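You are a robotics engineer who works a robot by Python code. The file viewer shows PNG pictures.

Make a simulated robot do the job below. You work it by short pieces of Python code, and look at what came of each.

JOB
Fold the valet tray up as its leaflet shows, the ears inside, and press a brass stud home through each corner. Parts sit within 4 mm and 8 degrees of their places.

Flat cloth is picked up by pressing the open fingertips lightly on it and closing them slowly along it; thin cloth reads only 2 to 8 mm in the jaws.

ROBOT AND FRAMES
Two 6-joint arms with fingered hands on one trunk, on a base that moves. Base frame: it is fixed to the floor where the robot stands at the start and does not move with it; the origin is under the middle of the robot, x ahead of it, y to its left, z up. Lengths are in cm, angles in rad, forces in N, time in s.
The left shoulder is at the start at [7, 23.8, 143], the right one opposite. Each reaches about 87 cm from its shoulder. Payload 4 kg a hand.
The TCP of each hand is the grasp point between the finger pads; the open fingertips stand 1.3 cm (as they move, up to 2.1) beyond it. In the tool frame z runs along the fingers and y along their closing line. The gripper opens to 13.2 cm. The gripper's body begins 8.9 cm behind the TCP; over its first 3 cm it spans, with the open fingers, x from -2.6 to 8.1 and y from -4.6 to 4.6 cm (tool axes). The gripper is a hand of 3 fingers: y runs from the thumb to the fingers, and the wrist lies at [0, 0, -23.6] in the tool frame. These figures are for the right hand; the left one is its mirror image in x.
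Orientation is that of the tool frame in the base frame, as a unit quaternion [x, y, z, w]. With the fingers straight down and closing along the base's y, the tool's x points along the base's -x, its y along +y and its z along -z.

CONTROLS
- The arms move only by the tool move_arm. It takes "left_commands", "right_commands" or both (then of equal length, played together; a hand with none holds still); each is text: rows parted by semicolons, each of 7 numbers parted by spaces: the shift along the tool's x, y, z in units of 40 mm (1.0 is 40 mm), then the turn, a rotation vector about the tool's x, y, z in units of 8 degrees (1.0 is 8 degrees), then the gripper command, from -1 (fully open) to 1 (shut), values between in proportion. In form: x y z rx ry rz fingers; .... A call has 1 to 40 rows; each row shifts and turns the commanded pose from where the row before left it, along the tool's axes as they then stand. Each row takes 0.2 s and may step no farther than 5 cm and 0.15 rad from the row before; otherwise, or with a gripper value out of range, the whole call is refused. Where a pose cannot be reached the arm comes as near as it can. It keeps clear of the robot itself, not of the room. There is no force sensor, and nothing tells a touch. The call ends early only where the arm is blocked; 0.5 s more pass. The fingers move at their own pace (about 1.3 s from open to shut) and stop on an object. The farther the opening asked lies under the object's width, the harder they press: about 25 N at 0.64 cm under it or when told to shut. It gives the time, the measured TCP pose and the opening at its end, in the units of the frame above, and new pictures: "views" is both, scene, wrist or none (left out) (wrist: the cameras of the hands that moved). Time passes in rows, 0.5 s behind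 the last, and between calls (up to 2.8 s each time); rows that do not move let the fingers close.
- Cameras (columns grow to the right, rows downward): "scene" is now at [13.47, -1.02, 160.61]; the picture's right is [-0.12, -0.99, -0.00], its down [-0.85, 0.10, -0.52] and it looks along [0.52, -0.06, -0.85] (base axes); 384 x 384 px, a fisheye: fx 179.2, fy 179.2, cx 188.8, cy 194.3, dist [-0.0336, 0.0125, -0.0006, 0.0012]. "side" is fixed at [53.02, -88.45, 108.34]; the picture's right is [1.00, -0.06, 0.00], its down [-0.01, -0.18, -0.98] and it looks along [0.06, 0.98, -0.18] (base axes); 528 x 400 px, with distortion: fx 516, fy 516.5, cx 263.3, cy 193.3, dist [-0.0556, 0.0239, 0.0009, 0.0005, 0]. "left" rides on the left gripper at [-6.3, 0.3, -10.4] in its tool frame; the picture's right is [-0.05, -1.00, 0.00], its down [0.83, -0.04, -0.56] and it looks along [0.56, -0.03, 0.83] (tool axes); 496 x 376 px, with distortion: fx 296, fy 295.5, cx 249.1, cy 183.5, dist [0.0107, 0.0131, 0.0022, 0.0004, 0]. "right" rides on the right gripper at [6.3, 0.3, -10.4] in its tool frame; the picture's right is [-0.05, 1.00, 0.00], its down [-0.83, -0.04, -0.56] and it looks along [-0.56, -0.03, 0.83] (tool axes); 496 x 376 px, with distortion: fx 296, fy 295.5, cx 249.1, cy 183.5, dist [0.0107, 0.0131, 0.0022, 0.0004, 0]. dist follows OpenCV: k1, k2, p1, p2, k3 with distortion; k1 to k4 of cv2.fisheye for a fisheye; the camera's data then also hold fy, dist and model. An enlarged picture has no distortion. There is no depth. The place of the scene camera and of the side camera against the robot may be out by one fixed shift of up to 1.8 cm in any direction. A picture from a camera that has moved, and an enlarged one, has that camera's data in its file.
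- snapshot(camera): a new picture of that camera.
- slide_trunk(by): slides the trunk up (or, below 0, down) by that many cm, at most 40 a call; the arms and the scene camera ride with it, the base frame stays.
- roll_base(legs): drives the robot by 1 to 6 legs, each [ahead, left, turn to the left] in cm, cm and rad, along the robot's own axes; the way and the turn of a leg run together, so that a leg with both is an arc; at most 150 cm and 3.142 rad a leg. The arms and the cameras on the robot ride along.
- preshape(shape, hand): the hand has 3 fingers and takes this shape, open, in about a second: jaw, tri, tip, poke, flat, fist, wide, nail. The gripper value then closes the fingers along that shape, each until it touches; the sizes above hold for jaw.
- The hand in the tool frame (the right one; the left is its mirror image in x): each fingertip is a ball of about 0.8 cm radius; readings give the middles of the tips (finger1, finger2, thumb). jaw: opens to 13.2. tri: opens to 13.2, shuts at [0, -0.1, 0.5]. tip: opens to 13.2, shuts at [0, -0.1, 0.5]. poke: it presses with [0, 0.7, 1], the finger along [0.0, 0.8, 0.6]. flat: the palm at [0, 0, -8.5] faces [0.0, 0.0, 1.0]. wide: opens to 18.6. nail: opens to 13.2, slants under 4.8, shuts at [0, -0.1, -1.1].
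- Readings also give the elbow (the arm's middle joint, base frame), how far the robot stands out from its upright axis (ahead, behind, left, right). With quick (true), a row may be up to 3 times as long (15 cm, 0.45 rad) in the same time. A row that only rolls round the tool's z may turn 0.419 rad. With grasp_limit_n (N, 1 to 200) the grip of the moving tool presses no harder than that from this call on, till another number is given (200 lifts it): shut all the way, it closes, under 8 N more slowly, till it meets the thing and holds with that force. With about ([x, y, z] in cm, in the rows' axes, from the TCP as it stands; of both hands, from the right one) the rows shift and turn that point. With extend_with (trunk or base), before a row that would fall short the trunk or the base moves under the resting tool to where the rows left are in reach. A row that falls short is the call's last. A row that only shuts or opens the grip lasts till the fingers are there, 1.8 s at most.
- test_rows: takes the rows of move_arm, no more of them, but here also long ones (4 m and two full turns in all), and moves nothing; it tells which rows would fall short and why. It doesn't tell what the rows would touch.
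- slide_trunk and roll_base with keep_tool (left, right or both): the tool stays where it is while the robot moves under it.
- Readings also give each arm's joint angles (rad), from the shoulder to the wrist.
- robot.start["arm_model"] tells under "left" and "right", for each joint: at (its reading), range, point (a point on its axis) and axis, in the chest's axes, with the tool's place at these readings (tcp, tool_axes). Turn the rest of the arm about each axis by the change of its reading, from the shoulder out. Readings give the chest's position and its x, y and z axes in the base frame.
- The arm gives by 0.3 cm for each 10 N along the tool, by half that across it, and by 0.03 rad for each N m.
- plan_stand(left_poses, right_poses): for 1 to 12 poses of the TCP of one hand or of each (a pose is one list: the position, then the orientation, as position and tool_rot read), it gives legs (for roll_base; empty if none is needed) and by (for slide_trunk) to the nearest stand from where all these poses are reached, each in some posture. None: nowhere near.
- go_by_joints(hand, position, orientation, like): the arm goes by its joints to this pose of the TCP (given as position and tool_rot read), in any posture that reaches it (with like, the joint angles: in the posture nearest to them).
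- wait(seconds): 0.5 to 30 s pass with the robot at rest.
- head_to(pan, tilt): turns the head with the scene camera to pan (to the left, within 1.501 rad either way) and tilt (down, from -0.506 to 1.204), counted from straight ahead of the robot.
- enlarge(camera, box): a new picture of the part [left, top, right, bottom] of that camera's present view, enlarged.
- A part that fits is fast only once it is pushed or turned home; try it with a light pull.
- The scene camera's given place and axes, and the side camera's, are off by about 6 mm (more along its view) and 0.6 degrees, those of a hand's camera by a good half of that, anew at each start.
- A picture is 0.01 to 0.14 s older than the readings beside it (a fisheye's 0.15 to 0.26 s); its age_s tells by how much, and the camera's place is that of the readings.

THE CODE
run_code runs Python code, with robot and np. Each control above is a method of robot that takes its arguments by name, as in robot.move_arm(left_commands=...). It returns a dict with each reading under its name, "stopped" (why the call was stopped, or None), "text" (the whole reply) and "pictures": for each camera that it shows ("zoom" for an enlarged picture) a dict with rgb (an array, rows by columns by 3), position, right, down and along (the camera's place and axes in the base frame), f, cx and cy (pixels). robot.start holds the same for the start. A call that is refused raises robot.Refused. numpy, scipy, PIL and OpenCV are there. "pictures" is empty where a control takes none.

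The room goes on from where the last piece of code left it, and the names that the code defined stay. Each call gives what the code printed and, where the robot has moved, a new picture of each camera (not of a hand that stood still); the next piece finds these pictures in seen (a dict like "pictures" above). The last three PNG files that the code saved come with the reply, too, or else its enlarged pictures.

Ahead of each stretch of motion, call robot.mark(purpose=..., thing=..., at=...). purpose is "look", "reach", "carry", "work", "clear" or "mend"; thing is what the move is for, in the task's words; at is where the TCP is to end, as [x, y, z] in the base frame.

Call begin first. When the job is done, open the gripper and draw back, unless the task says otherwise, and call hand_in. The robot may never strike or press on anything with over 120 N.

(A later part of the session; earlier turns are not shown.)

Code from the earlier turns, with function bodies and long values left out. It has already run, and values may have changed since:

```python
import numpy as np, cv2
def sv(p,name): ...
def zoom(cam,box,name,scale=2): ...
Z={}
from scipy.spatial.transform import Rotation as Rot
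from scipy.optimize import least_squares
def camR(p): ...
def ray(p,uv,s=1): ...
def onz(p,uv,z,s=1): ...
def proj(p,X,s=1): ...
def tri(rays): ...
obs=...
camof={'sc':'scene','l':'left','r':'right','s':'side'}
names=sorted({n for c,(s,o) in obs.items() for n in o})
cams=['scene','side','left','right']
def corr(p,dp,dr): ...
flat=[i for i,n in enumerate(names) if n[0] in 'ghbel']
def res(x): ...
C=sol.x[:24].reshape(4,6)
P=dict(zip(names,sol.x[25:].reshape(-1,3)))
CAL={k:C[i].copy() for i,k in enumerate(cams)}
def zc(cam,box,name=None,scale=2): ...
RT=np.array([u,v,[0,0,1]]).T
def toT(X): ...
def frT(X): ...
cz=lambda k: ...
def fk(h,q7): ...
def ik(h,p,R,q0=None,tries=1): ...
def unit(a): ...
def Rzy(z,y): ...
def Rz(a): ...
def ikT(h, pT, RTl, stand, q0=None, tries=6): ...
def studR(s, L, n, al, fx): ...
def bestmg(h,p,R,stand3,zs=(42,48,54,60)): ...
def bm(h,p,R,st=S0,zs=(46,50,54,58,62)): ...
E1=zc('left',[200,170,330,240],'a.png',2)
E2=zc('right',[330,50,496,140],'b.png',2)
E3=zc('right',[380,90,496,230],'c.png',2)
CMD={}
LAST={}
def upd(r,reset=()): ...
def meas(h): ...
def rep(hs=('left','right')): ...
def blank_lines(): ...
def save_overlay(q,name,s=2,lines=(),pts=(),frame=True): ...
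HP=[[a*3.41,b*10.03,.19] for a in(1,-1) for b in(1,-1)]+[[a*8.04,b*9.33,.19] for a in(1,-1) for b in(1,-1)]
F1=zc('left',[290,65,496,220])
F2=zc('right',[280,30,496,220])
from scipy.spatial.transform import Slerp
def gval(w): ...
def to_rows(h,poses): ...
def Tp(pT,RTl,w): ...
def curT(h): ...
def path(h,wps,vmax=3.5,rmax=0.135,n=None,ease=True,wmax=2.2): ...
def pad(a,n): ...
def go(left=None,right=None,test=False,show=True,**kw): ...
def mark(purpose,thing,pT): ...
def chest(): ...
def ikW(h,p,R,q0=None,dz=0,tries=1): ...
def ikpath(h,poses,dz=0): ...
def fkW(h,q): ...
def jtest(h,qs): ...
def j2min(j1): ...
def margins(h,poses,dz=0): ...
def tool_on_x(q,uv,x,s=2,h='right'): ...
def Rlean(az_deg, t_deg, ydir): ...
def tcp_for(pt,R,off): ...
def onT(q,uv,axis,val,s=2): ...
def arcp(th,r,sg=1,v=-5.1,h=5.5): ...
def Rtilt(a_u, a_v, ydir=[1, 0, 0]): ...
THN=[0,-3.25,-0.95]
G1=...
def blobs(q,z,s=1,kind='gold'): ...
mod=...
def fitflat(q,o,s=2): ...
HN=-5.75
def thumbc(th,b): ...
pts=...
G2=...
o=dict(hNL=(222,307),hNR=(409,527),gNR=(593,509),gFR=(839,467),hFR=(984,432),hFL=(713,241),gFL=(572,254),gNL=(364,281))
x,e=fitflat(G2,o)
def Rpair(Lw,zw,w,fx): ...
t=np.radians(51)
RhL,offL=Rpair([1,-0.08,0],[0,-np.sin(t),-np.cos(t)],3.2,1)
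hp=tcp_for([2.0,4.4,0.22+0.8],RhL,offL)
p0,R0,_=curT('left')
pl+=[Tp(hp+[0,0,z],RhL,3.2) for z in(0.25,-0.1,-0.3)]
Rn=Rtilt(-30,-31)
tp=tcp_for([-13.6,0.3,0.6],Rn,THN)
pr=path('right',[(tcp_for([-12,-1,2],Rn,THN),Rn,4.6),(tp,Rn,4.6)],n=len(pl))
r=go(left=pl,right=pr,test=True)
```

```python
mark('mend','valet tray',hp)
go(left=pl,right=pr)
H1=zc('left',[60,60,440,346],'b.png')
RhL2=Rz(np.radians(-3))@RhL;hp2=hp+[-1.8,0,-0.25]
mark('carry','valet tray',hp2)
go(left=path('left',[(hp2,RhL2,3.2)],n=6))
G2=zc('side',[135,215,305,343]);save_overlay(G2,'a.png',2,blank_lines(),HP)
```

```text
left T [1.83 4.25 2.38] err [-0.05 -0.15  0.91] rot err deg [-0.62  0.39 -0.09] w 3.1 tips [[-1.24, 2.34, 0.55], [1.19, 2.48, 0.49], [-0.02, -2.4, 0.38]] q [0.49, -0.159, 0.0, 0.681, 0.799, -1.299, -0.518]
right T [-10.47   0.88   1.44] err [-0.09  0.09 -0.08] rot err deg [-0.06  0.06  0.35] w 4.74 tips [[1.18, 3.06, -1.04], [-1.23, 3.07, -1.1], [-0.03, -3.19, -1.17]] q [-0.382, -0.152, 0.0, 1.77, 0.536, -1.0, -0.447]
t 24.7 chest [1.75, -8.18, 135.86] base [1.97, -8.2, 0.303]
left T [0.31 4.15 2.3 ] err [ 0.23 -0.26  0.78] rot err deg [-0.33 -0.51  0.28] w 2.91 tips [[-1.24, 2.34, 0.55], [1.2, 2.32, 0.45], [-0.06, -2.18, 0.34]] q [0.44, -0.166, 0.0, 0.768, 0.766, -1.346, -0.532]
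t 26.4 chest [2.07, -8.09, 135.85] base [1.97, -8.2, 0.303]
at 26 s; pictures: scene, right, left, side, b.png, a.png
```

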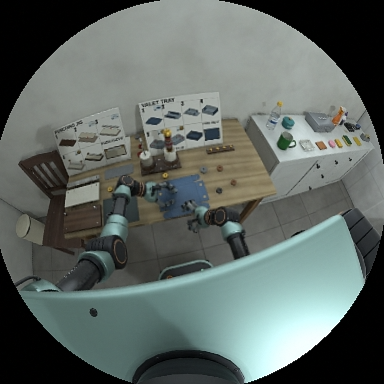

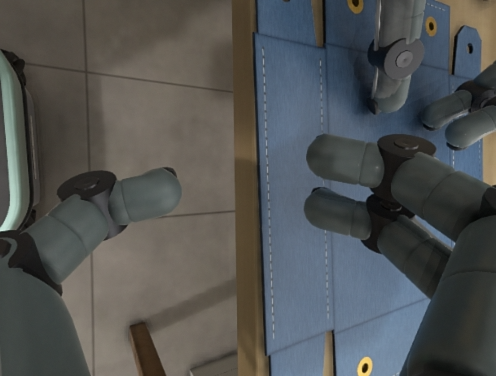

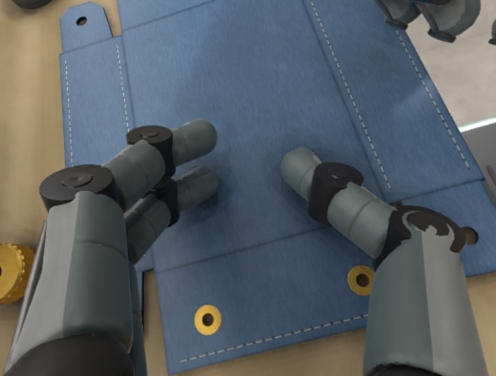

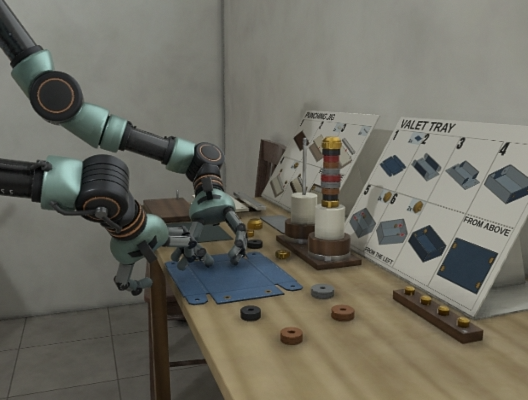

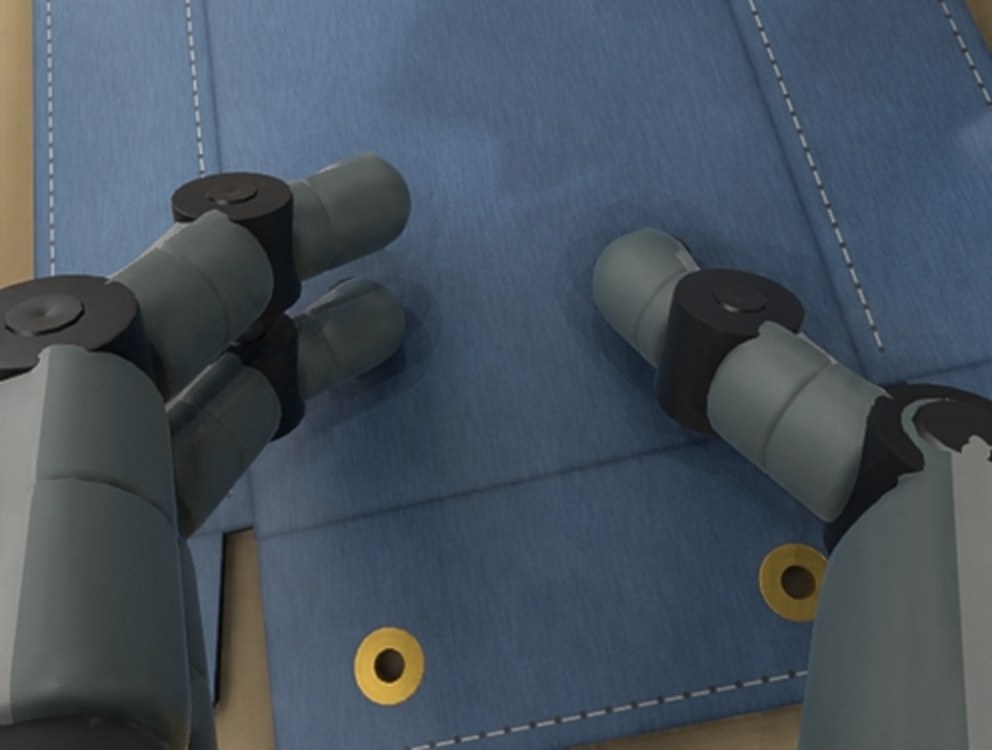

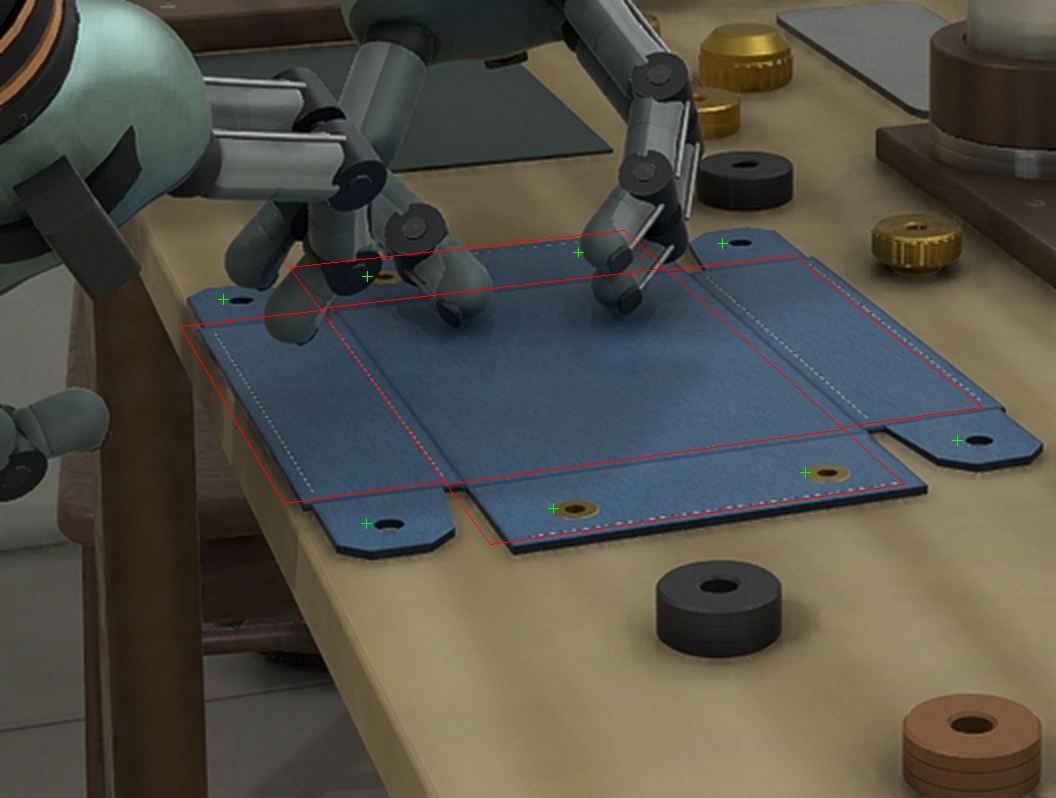

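```python
CT={'right':np.array([6.3,0.3,-10.4]),'left':np.array([-6.3,0.3,-10.4])}
def camtool(h):
    p=robot.start['pictures'][h];R=Rot.from_quat(robot.start[h+'_tool_rot']).as_matrix()
    return R.T@(p['position']-np.array(robot.start[h+'_position'])),R.T@camR(p)
print(camtool('left'),camtool('right'))
def toolcam(q,h,cal=None):
    c,R=camtool(h);cal=CAL[h] if cal is None else cal
    t=dict(q);t['position']=c;t['right'],t['down'],t['along']=R.T
    return corr(t,cal[:3],cal[3:])
def tx(q,h,uv,x,s=2):
    o,d=ray(toolcam(q,h),uv,s);return o+d*(x-o[0])/d[0]
print('w=3.1')
for n,uv,x in [('f dip',(232,193),-2.2),('f pip',(45,314),-2.25),('f tip',(360,202),-1.2),('f2 tip',(362,323),1.2),('t dip',(738,297),-1.05),('t pip',(965,425),-1.1),('t tip',(644,279),0)]: print(n,tx(H1,'left',uv,x))
print('w=13.2')
for n,uv,x in [('f dip',(781,240),2.2),('f pip',(985,560),2.25),('f tip',(606,222),1.2),('f2 tip',(525,488),-1.2)]: print(n,tx(E3,'right',uv,x))
H2=zc('left',[150,100,380,274],'a.png');H3=zc('side',[185,235,255,288],'b.png');H4=zc('right',[330,40,496,166],'c.png')
```

```text
(array([ -6.51,   0.5 , -10.43]), array([[-0.05,  0.83,  0.56],
       [-1.  , -0.05, -0.03],
       [ 0.  , -0.56,  0.83]])) (array([  6.33,   0.39, -10.46]), array([[-0.05, -0.83, -0.56],
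       [ 1.  , -0.04, -0.03],
       [-0.  , -0.56,  0.83]]))
w=3.1
f dip [-2.2   3.57 -1.49]
f pip [-2.25  4.49 -4.48]
f tip [-1.2   2.27  0.55]
f2 tip [1.2  2.35 0.7 ]
t dip [-1.05 -3.24 -1.53]
t pip [-1.1  -5.1  -4.13]
t tip [ 0.   -2.45  0.66]
w=13.2
f dip [ 2.2   6.83 -1.68]
f pip [ 2.25  5.77 -4.84]
f tip [1.2  7.38 0.81]
f2 tip [-1.2   7.44  0.89]
at 26 s; pictures: a.png, b.png, c.png
```

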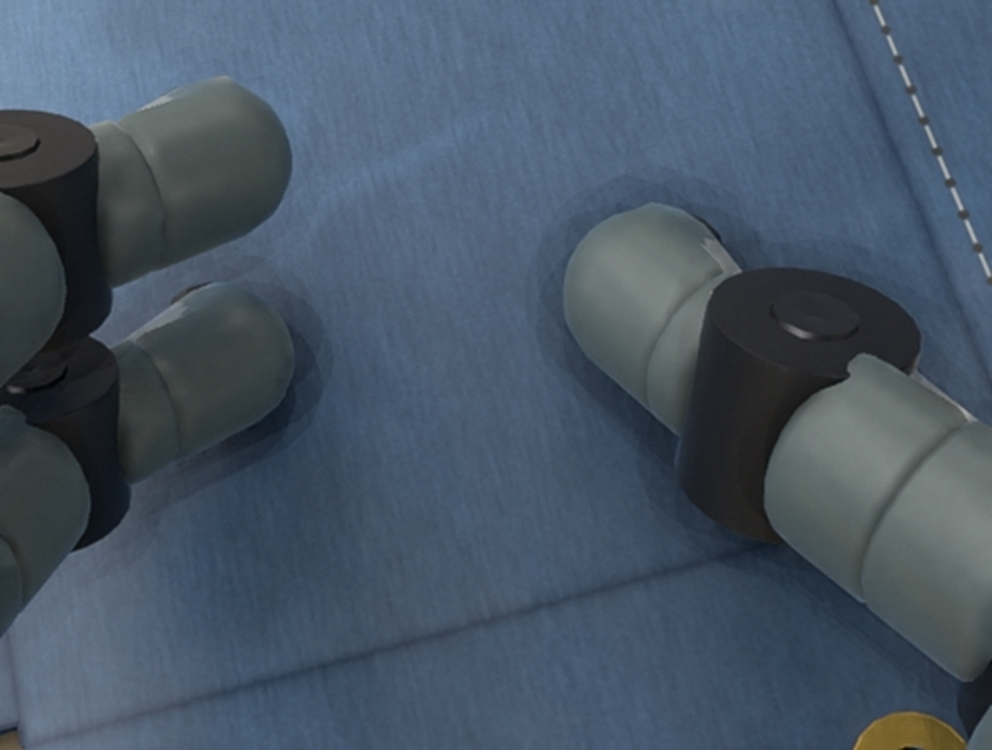

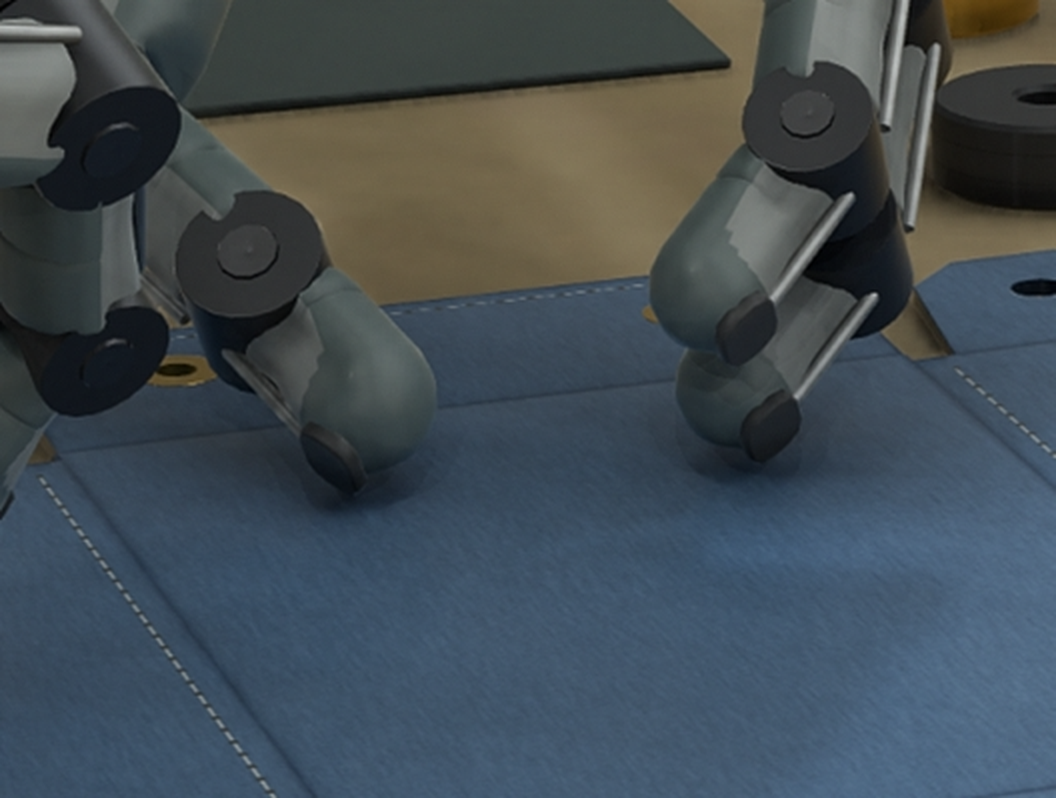

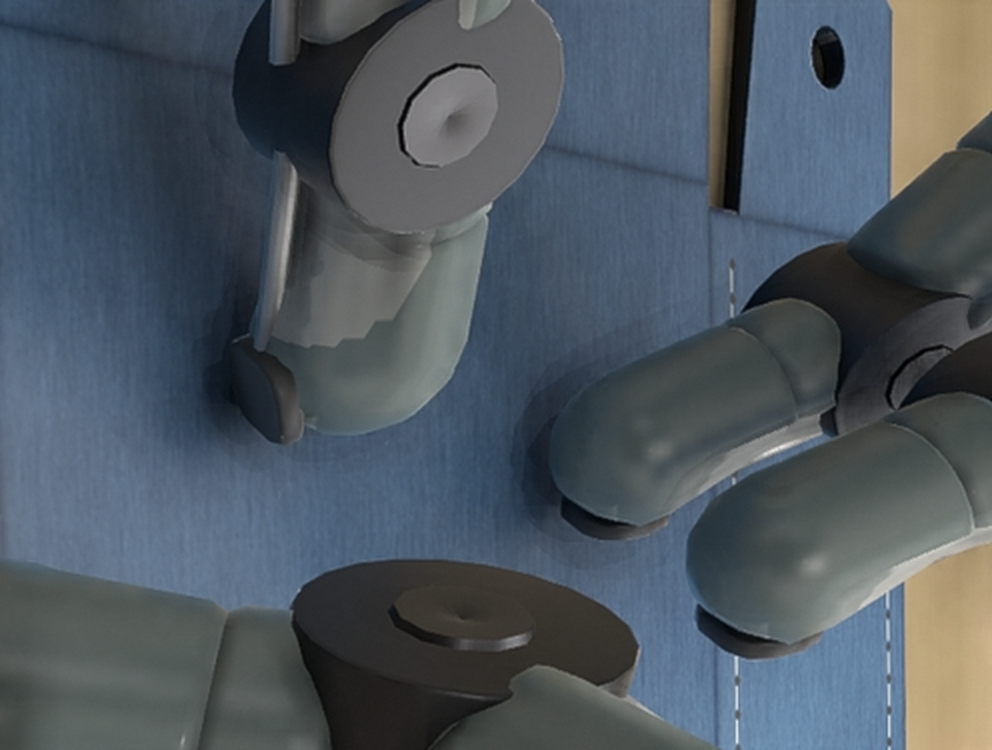

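```python
def tipsW(h):
    p,R=meas(h);return np.array(LAST[h+'_fingertips'])@R.T+p
def off_seen(q,uv,X,s=2):
    o,d=ray(q,uv,s);return ((o+d*((X-o)@d))-X)@RT
tl=tipsW('left');tr_=tipsW('right')
print('side',off_seen(H3,(373,408),tl[2]),off_seen(H3,(738,387),tl[1]),off_seen(H3,(712,286),tl[0]),off_seen(G2,(78,420),tr_[2]),off_seen(G2,(293,316),tr_[1]),off_seen(G2,(252,260),tr_[0]))
print('right cam',off_seen(H4,(352,338),tl[2]),off_seen(H4,(628,455),tl[1]),off_seen(H4,(773,568),tl[0]))
print(toT(tl),toT(tr_))
S1=zc('scene',[145,170,215,240]);save_overlay(S1,'a.png',3,blank_lines(),[toT(t) for t in list(tl)+list(tr_)])
S2=zc('left',[330,0,496,126]);save_overlay(S2,'b.png',2,[],[toT(t) for t in list(tr_)])
S3=zc('right',[100,80,400,306]);save_overlay(S3,'c.png',2,[],[toT(t) for t in list(tr_)+list(tl)])
```

```text
side [ 0.01 -0.16 -0.47] [-0.16 -0.1  -0.42] [-0.16 -0.08 -0.39] [-0.18 -0.09 -0.3 ] [-0.2  -0.06 -0.29] [-0.26 -0.04 -0.29]
right cam [-0.13  0.32 -0.06] [-0.14  0.19 -0.19] [-0.14  0.29 -0.24]
[[ 2.06  2.37  3.35]
 [ 2.84  3.85  1.57]
 [-1.79  4.44  1.7 ]] [[ -8.41   1.31   4.22]
 [ -7.8   -0.79   3.19]
 [-13.56   0.2    0.65]]
at 26 s; pictures: a.png, b.png, c.png
```

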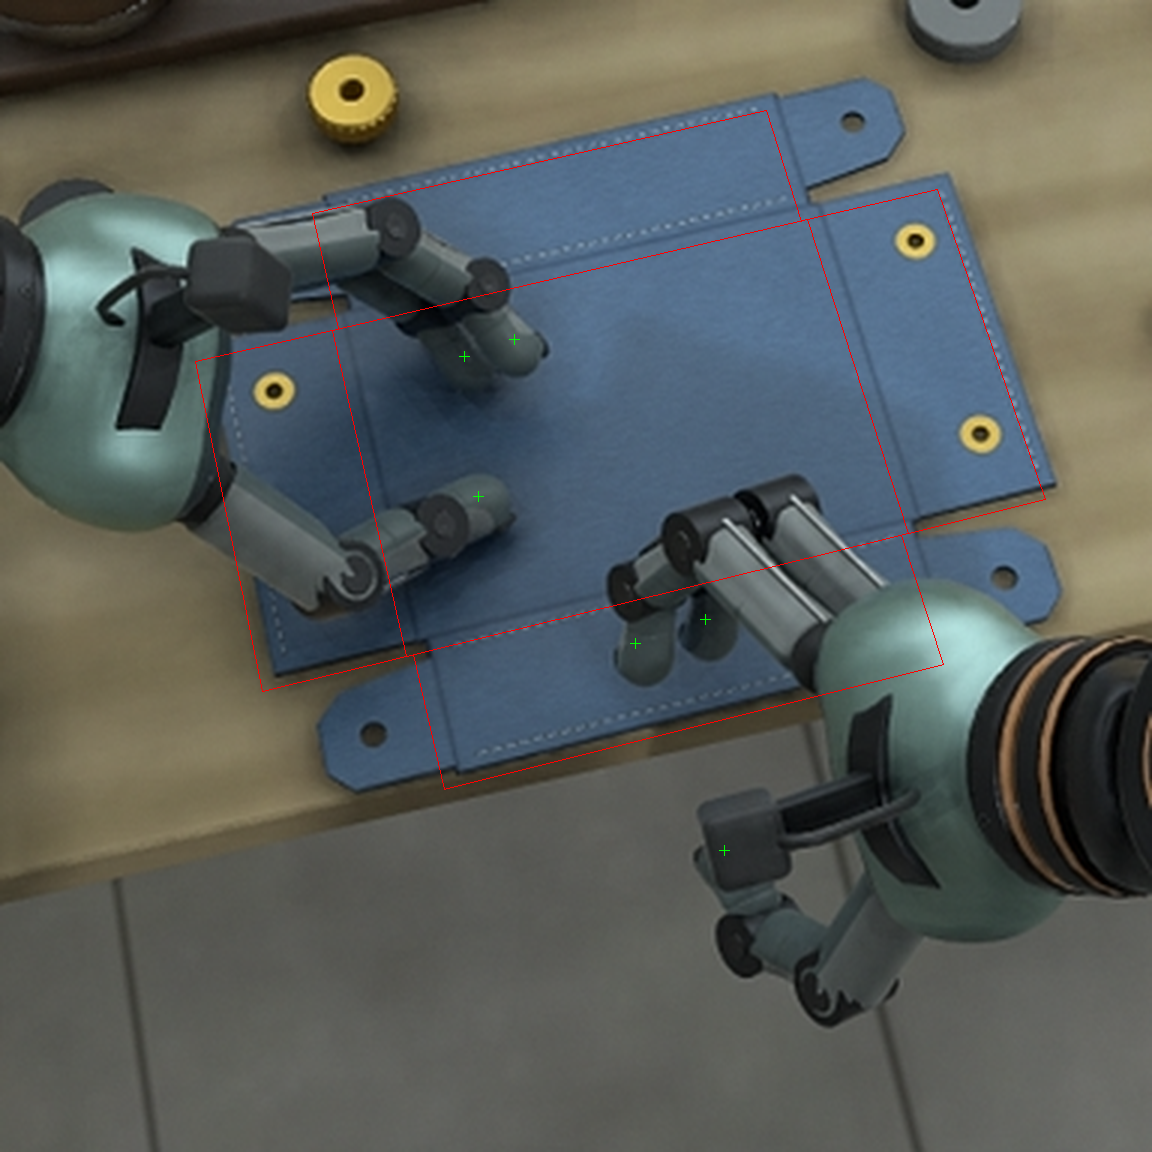

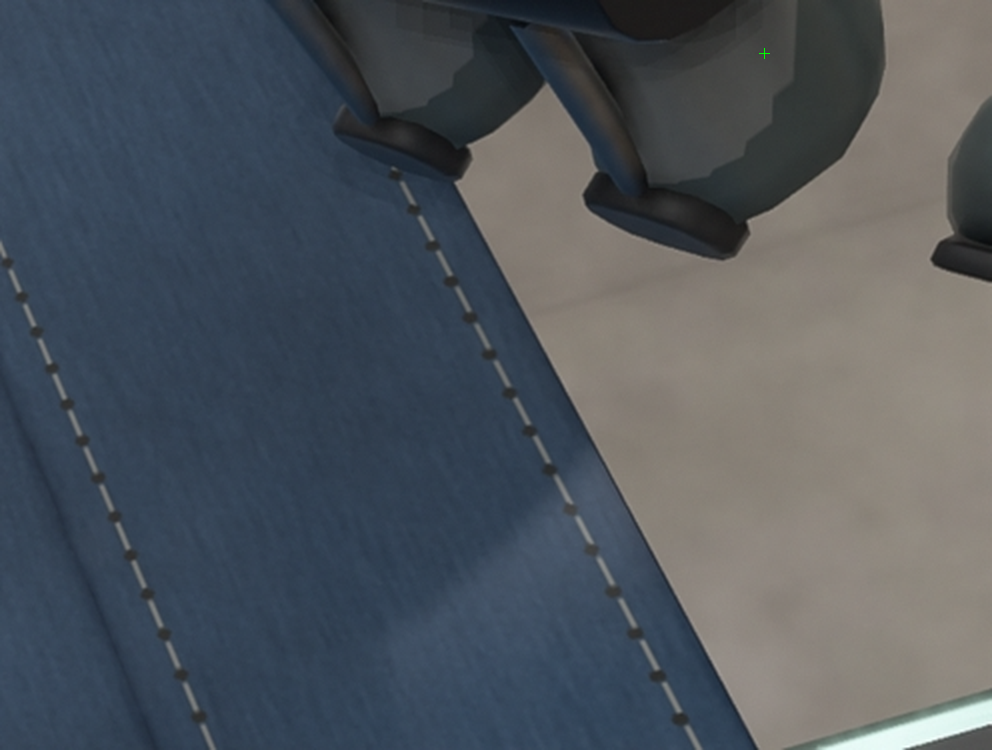

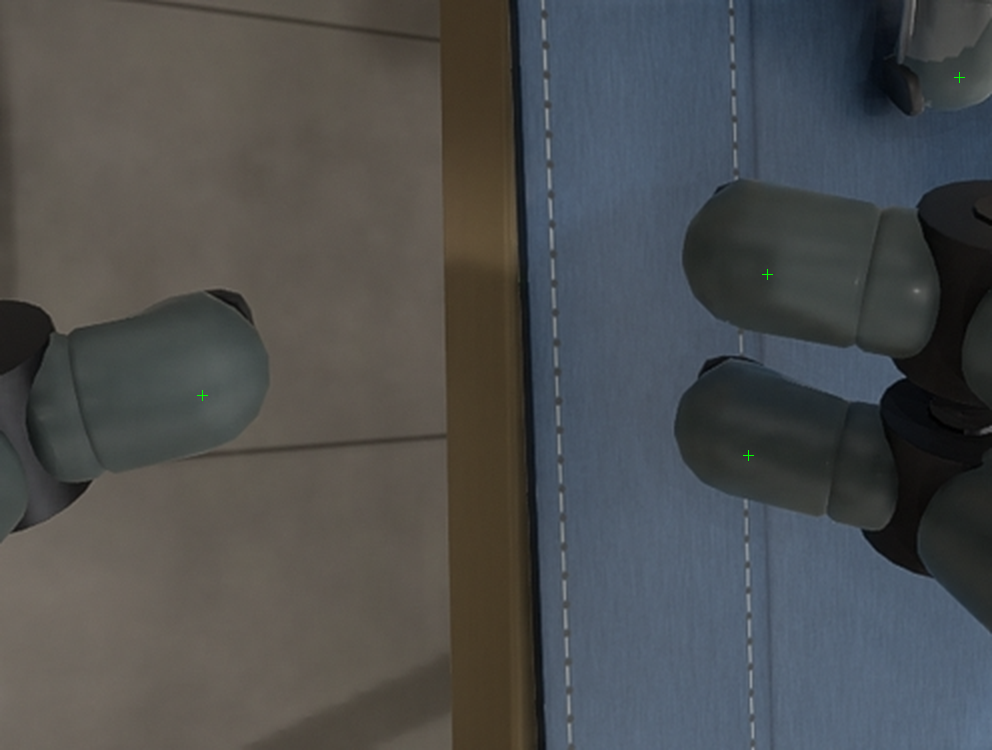

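```python
RC0={'right':np.array([[-0.05,1.0,0.0],[-0.83,-0.04,-0.56],[-0.56,-0.03,0.83]]).T,'left':None}
def cam_nominal(h):
    R=camtool(h)[1];return CT[h],R
def tcp_from_cam(p,h):
    c,Rc=cam_nominal(h);R=camR(p)@Rc.T;return np.array(p['position'])-R@c,R
for h,q in [('right',S3),('left',S2)]:
    p,R=tcp_from_cam(q['raw'],h);print(h,'cam-derived',toT(p),'reading',toT(meas(h)[0]),'cmd',toT(CMD[h][0]),np.degrees(Rot.from_matrix(R@meas(h)[1].T).as_rotvec()))
for i in range(2):
    r=robot.snapshot(camera='right');print(r['pictures']['right']['position'],r.get('right_position'),r.get('right_fingertips'))
print(r['text'])
```

```text
right cam-derived [-10.29   0.94   1.52] reading [-10.31   0.83   1.39] cmd [-10.38   0.79   1.52] [-0.02  0.06  0.19]
left cam-derived [0.54 4.12 2.24] reading [0.31 4.15 2.3 ] cmd [0.08 4.4  1.52] [ 0.   -0.03 -0.03]
[35.33 -5.11 89.89] None None
[35.33 -5.11 89.89] None None
taken
at 26 s; pictures: none, as the robot has not moved
```

```python
rawof=lambda q:q['raw']
# own-finger observations (tool frame, picture, pixel, scale)
own={'right':[(S3,(193,371),[0,-3.24,-1.1]),(S3,(760,256),[1.18,3.05,-1.08]),(S3,(744,429),[-1.2,3.04,-1.11]),(E3,(606,222),[1.16,7.4,.47]),(E3,(525,488),[-1.19,7.42,.45])],
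     'left':[(H1,(360,202),[-1.22,2.37,.52]),(H1,(362,323),[1.19,2.44,.49]),(H1,(644,279),[0,-2.42,.4])]}
# fingertips seen by other cameras (world points from cam-derived poses)
def tips_from(h,q):
    p,R=tcp_from_cam(q['raw'],h);p=0.6*p+0.4*meas(h)[0];return np.array(LAST[h+'_fingertips'])@R.T+p
tl=tips_from('left',S2);tr_=tips_from('right',S3)
oth=[('side',H3,(373,408),tl[2],2),('side',H3,(738,387),tl[1],2),('side',H3,(712,286),tl[0],2),('side',G2,(78,420),tr_[2],2),('side',G2,(293,316),tr_[1],2),('side',G2,(252,260),tr_[0],2),
('right',H4,(352,338),tl[2],2),('right',H4,(628,455),tl[1],2),('right',H4,(773,568),tl[0],2),
('scene',S1,(517,349),tl[0],3),('scene',S1,(484,502),tl[2],3),('scene',S1,(644,656),tr_[0],3),('scene',S1,(709,632),tr_[1],3)]
obs2=[('left',F1,2,dict(gFL=(177,306),gNL=(131,521),gFR=(901,346),hFL=(241,137),hNL=(125,647),hFR=(962,178))),
('right',F2,2,dict(gNR=(268,328),gFR=(248,550),hNR=(312,142),hFR=(259,673)))]
X0=np.array([P[n] for n in names])
def tc(q,h,cal):
    c,R=cam_nominal(h);t=dict(q['raw']);t['position']=c;t['right'],t['down'],t['along']=R.T;return corr(t,cal[:3],cal[3:])
def res2(x):
    C=x[:24].reshape(4,6);n=len(names);X=x[25:25+3*n].reshape(-1,3);N=x[25+3*n:].reshape(-1,3);r=[]
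    for c,(s,o) in obs.items():
        cam=camof[c.split('_')[0]];k=cams.index(cam);q=corr(Z[c],C[k,:3],C[k,3:])
        if cam in('left','right'): q['position']=q['position']+N[k-2]
        for nm,uv in o.items(): r+=list((proj(q,X[names.index(nm)],s)-uv)/1.5)
    for j,(cam,qq,s,o) in enumerate(obs2):
        k=cams.index(cam);q=corr(qq['raw'],C[k,:3],C[k,3:]);q['position']=q['position']+N[2+j]
        for nm,uv in o.items(): r+=list((proj(q,X[names.index(nm)],s)-uv)/1.5)
    for h,l in own.items():
        for q,uv,Xt in l:
            t=tc(q,h,C[cams.index(h)]);o,d=ray(t,uv,2);r+=list(np.cross(np.array(Xt)-o,d)/0.06)
    for cam,qq,uv,Xw,s in oth:
        k=cams.index(cam);q=corr(qq['raw'],C[k,:3],C[k,3:]);o,d=ray(q,uv,s);r+=list(np.cross(Xw-o,d)/0.15)
    for k,(a,b) in enumerate([(1.0,.008),(1.0,.008),(.22,.005),(.22,.005)]): r+=list(C[k,:3]/a)+list(C[k,3:]/b)
    r+=list((X[flat,2]-x[24])/0.02)+list(N.ravel()/0.1)
    return np.array(r)
sol=least_squares(res2,np.r_[C.ravel(),77.87,X0.ravel(),np.zeros(12)])
C2=sol.x[:24].reshape(4,6);P2=dict(zip(names,sol.x[25:25+3*len(names)].reshape(-1,3)))
print(np.round(C2,4).tolist(),sol.x[24],np.sqrt(np.mean(sol.fun**2)));print(sol.x[-12:])
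for n in ['gFL','gFR','gNL','gNR','hFL','hNR','rkNLb','rkNRb','rkNLt','rkNRt']: print(n,toT(P[n]),toT(P2[n]))
```

```text
[[0.3755, -0.5083, -0.9647, -0.0029, -0.0009, 0.015], [-0.7969, -0.8554, 0.513, -0.0024, 0.0037, -0.0015], [-0.2086, 0.0366, -0.6018, -0.004, 0.0032, 0.0013], [0.1992, -0.0262, 0.1187, 0.0044, 0.0008, 0.0014]] 78.22940591550832 0.4717164615511315
[-0.   -0.04  0.    0.05 -0.01 -0.04 -0.02  0.03  0.09 -0.03  0.09  0.01]
gFL [ 3.41 10.03  0.19] [ 3.69 10.1   0.55]
gFR [  3.4  -10.04   0.2 ] [ 3.61 -9.96  0.56]
gNL [-3.42 10.04  0.19] [-3.14 10.12  0.55]
gNR [ -3.4  -10.02   0.19] [-3.21 -9.92  0.56]
hFL [8.04 9.33 0.19] [8.3  9.39 0.56]
hNR [-8.04 -9.32  0.19] [-7.84 -9.2   0.55]
rkNLb [ 21.13 -19.7    0.01] [ 21.3  -19.65   0.37]
rkNRb [ 20.71 -35.75   0.03] [ 20.83 -35.68   0.37]
rkNLt [ 21.13 -19.67   1.38] [ 21.3  -19.62   1.75]
rkNRt [ 20.71 -35.73   1.42] [ 20.83 -35.66   1.76]
at 26 s; pictures: none, as the robot has not moved
```

```python
CAL={k:C2[i].copy() for i,k in enumerate(cams)};P=P2
cen=np.mean([P[n] for n in ['gFL','gFR','gNL','gNR','hFL','hFR','hNL','hNR']],0)
v=(P['gFL']-P['gFR'])+(P['gNL']-P['gNR'])+(P['hFL']-P['hFR'])+(P['hNL']-P['hNR']);v[2]=0;v/=np.linalg.norm(v);u=np.array([v[1],-v[0],0])
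ZT=78.02;T0=np.array([cen[0],cen[1],ZT]); RT=np.array([u,v,[0,0,1]]).T
def rec(q,cam): r=corr(q['raw'],CAL[cam][:3],CAL[cam][3:]);r['raw']=q['raw'];return r
x,e=fitflat(rec(G2,'side'),dict(hNL=(241,300),hNR=(389,524),gNR=(576,509),gFR=(828,473),hFR=(979,441),hFL=(740,243)));print(x[:2],np.degrees(x[2]),e)
x,e=fitflat(rec(S1,'scene'),dict(hNL=(373,734),hNR=(1004,577),gNR=(980,434),gFR=(915,241),hFR=(853,122),gFL=(274,391)),3);print(x[:2],np.degrees(x[2]),e)
for q,c,uv in [(E1,'left',(2,487)),(E1,'left',(595,385)),(E2,'right',(200,423))]: print('table edge',onT(rec(q,c),uv,2,0))
RwL,offw=Rpair([1,0,0],[0,-np.sin(t),-np.cos(t)],13.2,1)
wp=tcp_for([1.4,4.3,0.22+0.8],RwL,offw);print(wp,curT('left')[0])
p0,R0,_=curT('left')
pl=path('left',[(p0+[0,0,1.5],R0,4.5),(wp+[0,0,0.9],RwL,13.2)],n=7)+[Tp(wp+[0,0,z],RwL,13.2) for z in(0.5,0.1,-0.2,-0.25)]
pl+=[Tp(wp+[-x,0,-0.25],RwL,13.2) for x in(0.2,0.6,1.05,1.5,1.9,2.2,2.35)]
print(margins('left',pl));r=go(left=pl,test=True)
if 'fall short' not in r['text']:
    mark('carry','valet tray',toT(pl[-1][0]));go(left=pl)
    G2=zc('side',[135,215,305,343]);save_overlay(G2,'a.png',2,blank_lines(),HP)
```

```text
[ 0.53 -0.17] 0.08199074295267778 0.8080154213786841
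[ 0.49 -0.45] 0.02089530131091536 1.160983013216594
table edge [-8.67 23.47  0.  ]
table edge [-9.09 10.85  0.  ]
table edge [ -9.71 -10.11   0.  ]
[1.38 4.29 1.78] [-0.17  4.32  1.18]
{'err': np.float64(0.0), 'j2': np.float64(-0.023), 'lim': [1.46, 0.23, 0.73, 2.08, 0.64, 2.48], 'step': np.float64(0.06), 'qend': [0.31, -0.18, 0.95, 0.75, -1.3, -0.26]}
18 rows: left hand would fall short: row 16, 17 (row 16: the arm would meet the robot's body; short by 0.4 cm and 0.0 rad; the last pose is in reach with the trunk moved by 5.0 cm; with extend_with the robot looks for a place from which the rows are in reach)
left fingertips at the last pose, as now bent (base frame): [[51.2, 2.0, 80.4], [50.9, 3.6, 78.6], [46.6, 1.9, 79.4]]
at 26 s; pictures: scene, side
```

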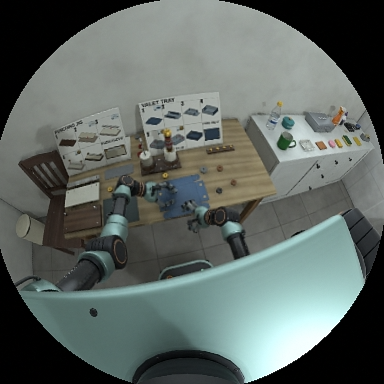

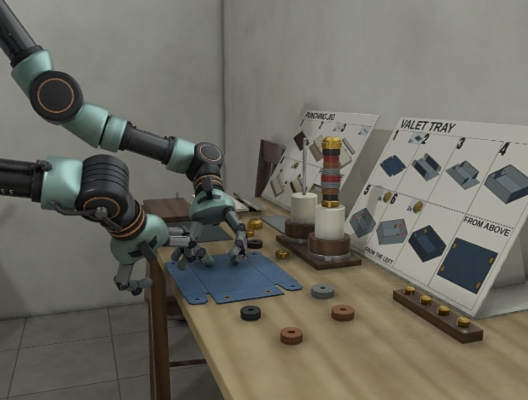

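```python
t=np.radians(54)
RwL,offw=Rpair([1,-0.06,0],[0.05,-np.sin(t),-np.cos(t)],13.2,1)
RwL=Rz(-0.06)@Rpair([1,0,0],[0,-np.sin(t),-np.cos(t)],13.2,1)[0]
wp=tcp_for([1.4,5.0,0.22+0.8],RwL,offw)
pl=path('left',[(p0+[0,0,1.5],R0,4.5),(wp+[0,0,0.9],RwL,13.2)],n=7)+[Tp(wp+[0,0,z],RwL,13.2) for z in(0.5,0.1,-0.2,-0.25)]
pl+=[Tp(wp+[-x,0,-0.25],RwL,13.2) for x in(0.2,0.6,1.05,1.5,1.9,2.2,2.35)]
print(margins('left',pl));r=go(left=pl,test=True)
if 'fall short' not in r['text']:
    mark('carry','valet tray',toT(pl[-1][0]));go(left=pl)
    G2=zc('side',[135,215,305,343]);save_overlay(G2,'a.png',2,blank_lines(),HP)
```

```text
{'err': np.float64(0.0), 'j2': np.float64(0.026), 'lim': [1.52, 0.24, 0.6, 1.99, 0.64, 2.48], 'step': np.float64(0.04), 'qend': [0.37, -0.14, 0.83, 0.84, -1.33, -0.36]}
18 rows: every row is in reach
left fingertips at the last pose, as now bent (base frame): [[50.9, 2.6, 80.4], [50.7, 4.1, 78.6], [46.4, 2.7, 79.4]]
left T [-1.07  4.99  1.78] err [-0.1  -0.04  0.25] rot err deg [-0.13  0.39  0.06] w 13.17 tips [[-1.18, 7.34, 0.44], [1.21, 7.4, 0.58], [0.05, -7.48, 0.45]] q [0.353, -0.143, 0.0, 0.869, 0.836, -1.349, -0.339]
t 30.5 chest [2.02, -8.11, 135.89] base [1.97, -8.2, 0.303]
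at 30 s; pictures: scene, right, left, side, a.png
```

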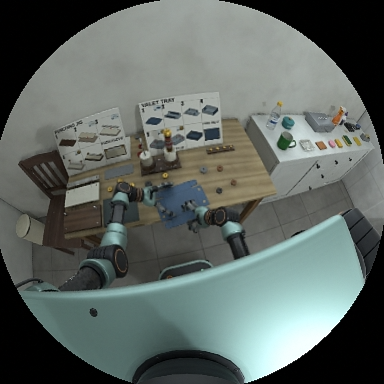

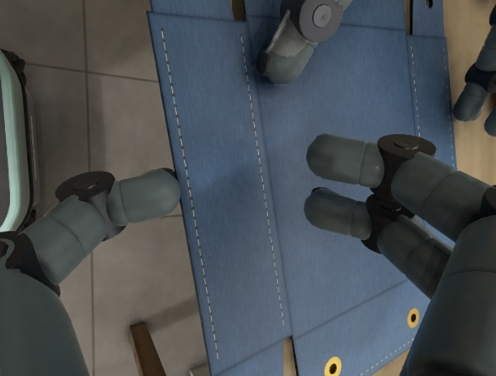

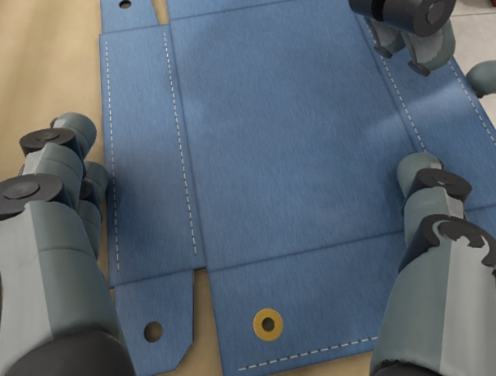

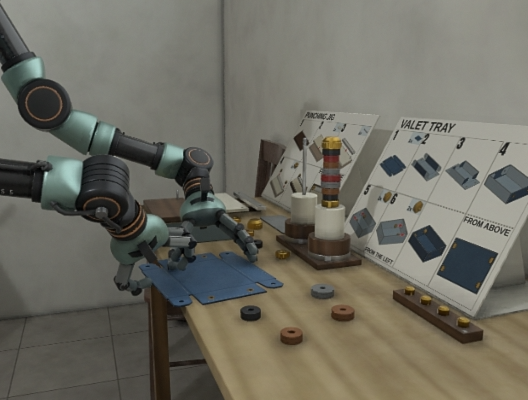

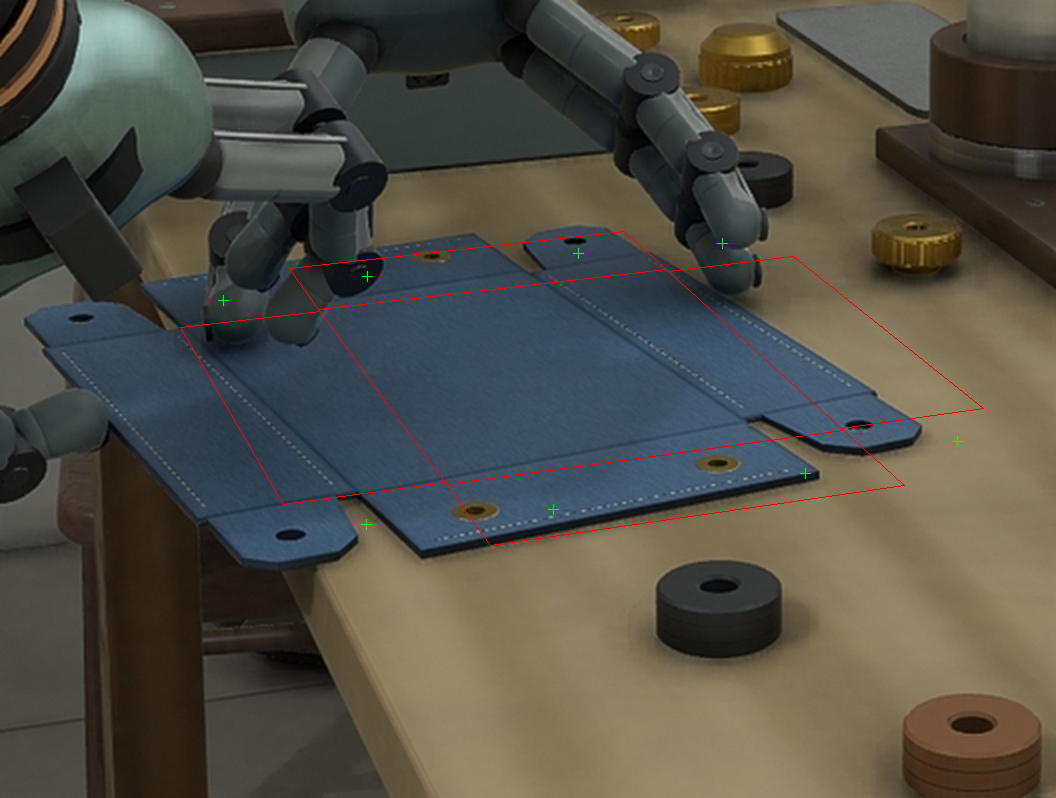

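```python
x1,e=fitflat(G2,dict(hNL=(80,318),hNR=(290,535),gNR=(475,511),gFR=(718,463),hFR=(859,425),hFL=(574,241),gFL=(432,257)));print(x1[:2],np.degrees(x1[2]),e)
BP=x1.copy()
def Bf(p,BP_=None):
    b=BP if BP_ is None else BP_;return np.array(p,float)@Rz(b[2]).T+[b[0],b[1],0]
def toB(p): return (np.array(p,float)-[BP[0],BP[1],0])@Rz(BP[2])
def ovl(cam,box,name,lines=None,pts=None,s=None):
    q=zc(cam,box);s=s or (3 if cam=='scene' else 2)
    save_overlay(q,name,s,[Bf(l) for l in (blank_lines() if lines is None else lines)],[Bf(p) for p in (HP if pts is None else pts)]);return q
S1=ovl('scene',[145,172,215,242],'a.png');S3=ovl('right',[60,0,496,330],'b.png')
print('left tips in blank frame',toB(toT(tipsW('left'))),'right',toB(toT(tipsW('right'))))
```

```text
[-3.16  0.95] 7.2838472900855145 0.8595788831801201
left tips in blank frame [[ 9.43  1.04  2.91]
 [ 9.9   2.25  0.9 ]
 [-4.74  5.14  1.04]] right [[ -5.4    0.93   3.84]
 [ -5.05  -1.23   2.82]
 [-10.68   0.47   0.35]]
at 30 s; pictures: a.png, b.png
```

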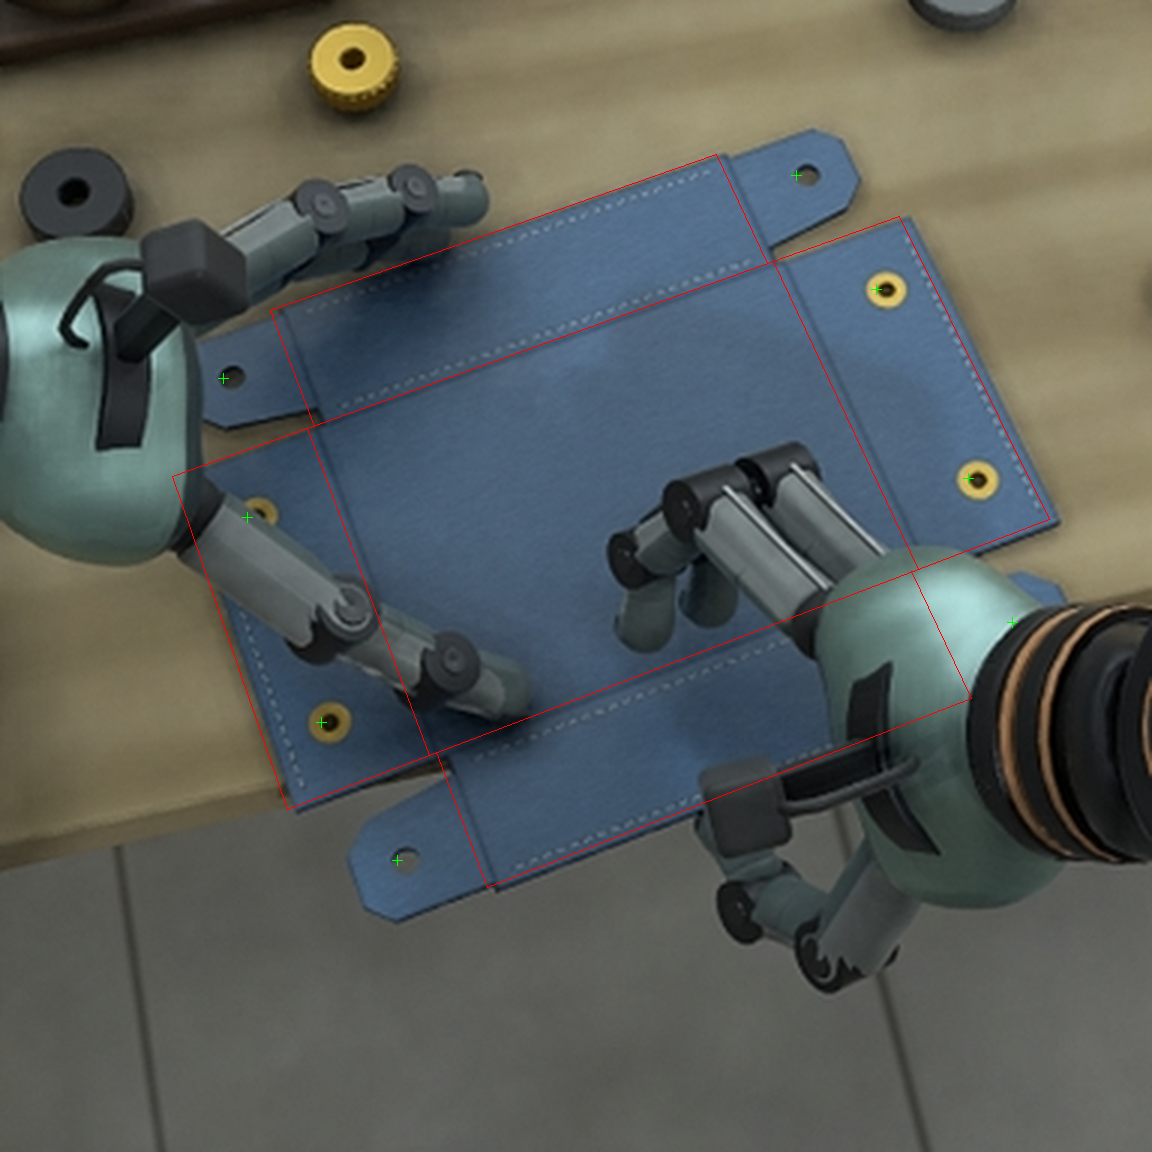

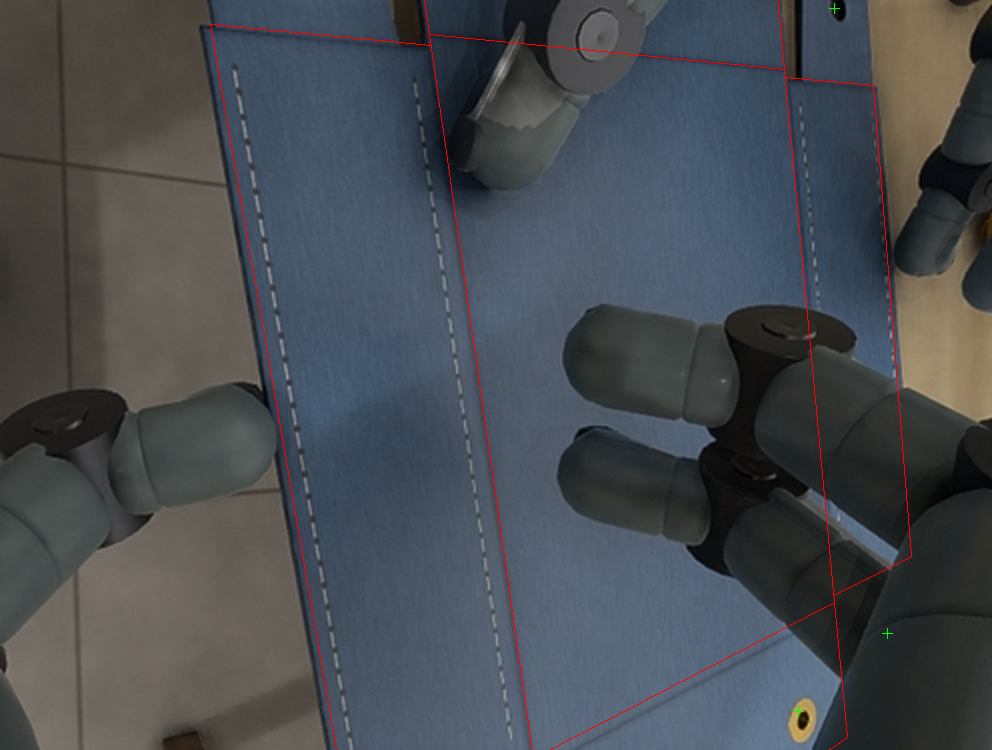

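```python
def Bp(p,R,off,w): 
    Rb=Rz(BP[2])@R;return Tp(tcp_for(Bf(p),Rb,off),Rb,w)
def Bw(p,R,off,w):
    Rb=Rz(BP[2])@R;return (tcp_for(Bf(p),Rb,off),Rb,w)
THW=[0,-7.5,0.45]
RwL2=Rot.from_rotvec([0,-np.radians(4),0]).as_matrix()@RwL
th0=curT('left')[0]+curT('left')[1]@np.array(THW);print(th0)
th1=Bf([-2.4,4.4,1.02])
pl=[Tp(tcp_for(th0+[0,0,z],RwL,THW),RwL,13.2) for z in(0.6,1.2)]
pl+=[Tp(tcp_for(a,R,THW),R,13.2) for a,R in[(0.5*(th0+th1)+[0,0,1.1],RwL2),(th1+[0,0,0.7],RwL2),(th1+[0,0,0.2],RwL2),(th1+[0,0,-0.2],RwL2),(th1+[0,0,-0.4],RwL2)]]
def wallball(th,r,sg=-1,v=0.5,gap=0.95):
    a=np.radians(th);return [sg*(5.5+r*np.cos(a)+gap*np.sin(a)),v,0.11+r*np.sin(a)-gap*np.cos(a)]
THN=[0,-3.25,-1.05]
def Rnear(th): return Rtilt(np.interp(th,[0,30,100],[-33,-28,0]),-31)
R0=Rz(-BP[2])@curT('right')[1];R1=Rnear(0);Rh=Slerp([0,1],Rot.from_matrix([R0,R1]))
pr=[Bp(p,Rh(s).as_matrix(),THN,4.6) for p,s in[([-11.0,.5,0.2],.2),([-11.2,.5,-0.3],.45),([-11.0,.5,-0.9],.7),([-10.4,.5,-1.1],.9),([-9.7,.5,-1.1],1),([-9.2,.5,-1.08],1),([-9.0,.5,-1.0],1)]]
pr+=[Bp(wallball(a,3.4),Rnear(a),THN,4.6) for a in(2,8,16,26,36,45)]
print(margins('left',pl),margins('right',pr),margins('right',[Bp(wallball(a,3.3),Rnear(a),THN,4.6) for a in(60,80,100,120)]))
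r=go(left=pl,right=pr,test=True)
if 'fall short' not in r['text']:
    mark('work','near long wall of the valet tray',toT(pr[-1][0]));go(left=pl,right=pr)
    G2=ovl('side',[120,205,300,341],'a.png')
```

```text
[-8.43  5.47  0.78]
{'err': np.float64(0.0), 'j2': np.float64(0.013), 'lim': [1.5, 0.25, 0.71, 2.0, 0.64, 2.57], 'step': np.float64(0.1), 'qend': [0.43, -0.14, 0.75, 0.86, -1.27, -0.43]} {'err': np.float64(0.0), 'j2': np.float64(0.014), 'lim': [0.77, 0.27, 0.75, 2.22, 0.74, 2.4], 'step': np.float64(0.07), 'qend': [-0.2, -0.13, 1.7, 0.49, -1.26, -0.37]} {'err': np.float64(0.0), 'j2': np.float64(0.014), 'lim': [1.03, 0.27, 0.85, 2.41, 0.41, 2.72], 'step': np.float64(0.14), 'qend': [0.15, -0.13, 1.38, 0.41, -1.59, -0.1]}
13 rows: every row is in reach
left fingertips at the last pose, as now bent (base frame): [[58.1, 3.9, 81.7], [58.1, 5.3, 79.7], [43.6, 1.8, 78.8]]
right fingertips at the last pose, as now bent (base frame): [[44.4, -0.8, 82.8], [45.7, -2.5, 81.6], [39.7, -4.2, 79.9]]
left T [1.31 4.58 2.24] err [0.01 0.01 0.35] rot err deg [-0.13  1.2   0.03] w 13.18 tips [[-1.18, 7.34, 0.44], [1.21, 7.4, 0.58], [-0.02, -7.57, 0.39]] q [0.412, -0.147, 0.0, 0.796, 0.846, -1.3, -0.389]
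right T [-8.4   1.48  1.99] err [ 0.07  0.16 -0.24] rot err deg [ 0.1  -0.31 -0.16] w 4.8 tips [[1.18, 3.06, -1.04], [-1.23, 3.07, -1.1], [0.09, -3.4, -1.2]] q [-0.213, -0.136, 0.0, 1.709, 0.49, -1.255, -0.375]
t 33.5 chest [2.04, -8.13, 135.89] base [1.96, -8.2, 0.303]
at 33 s; pictures: scene, right, left, side, a.png
```

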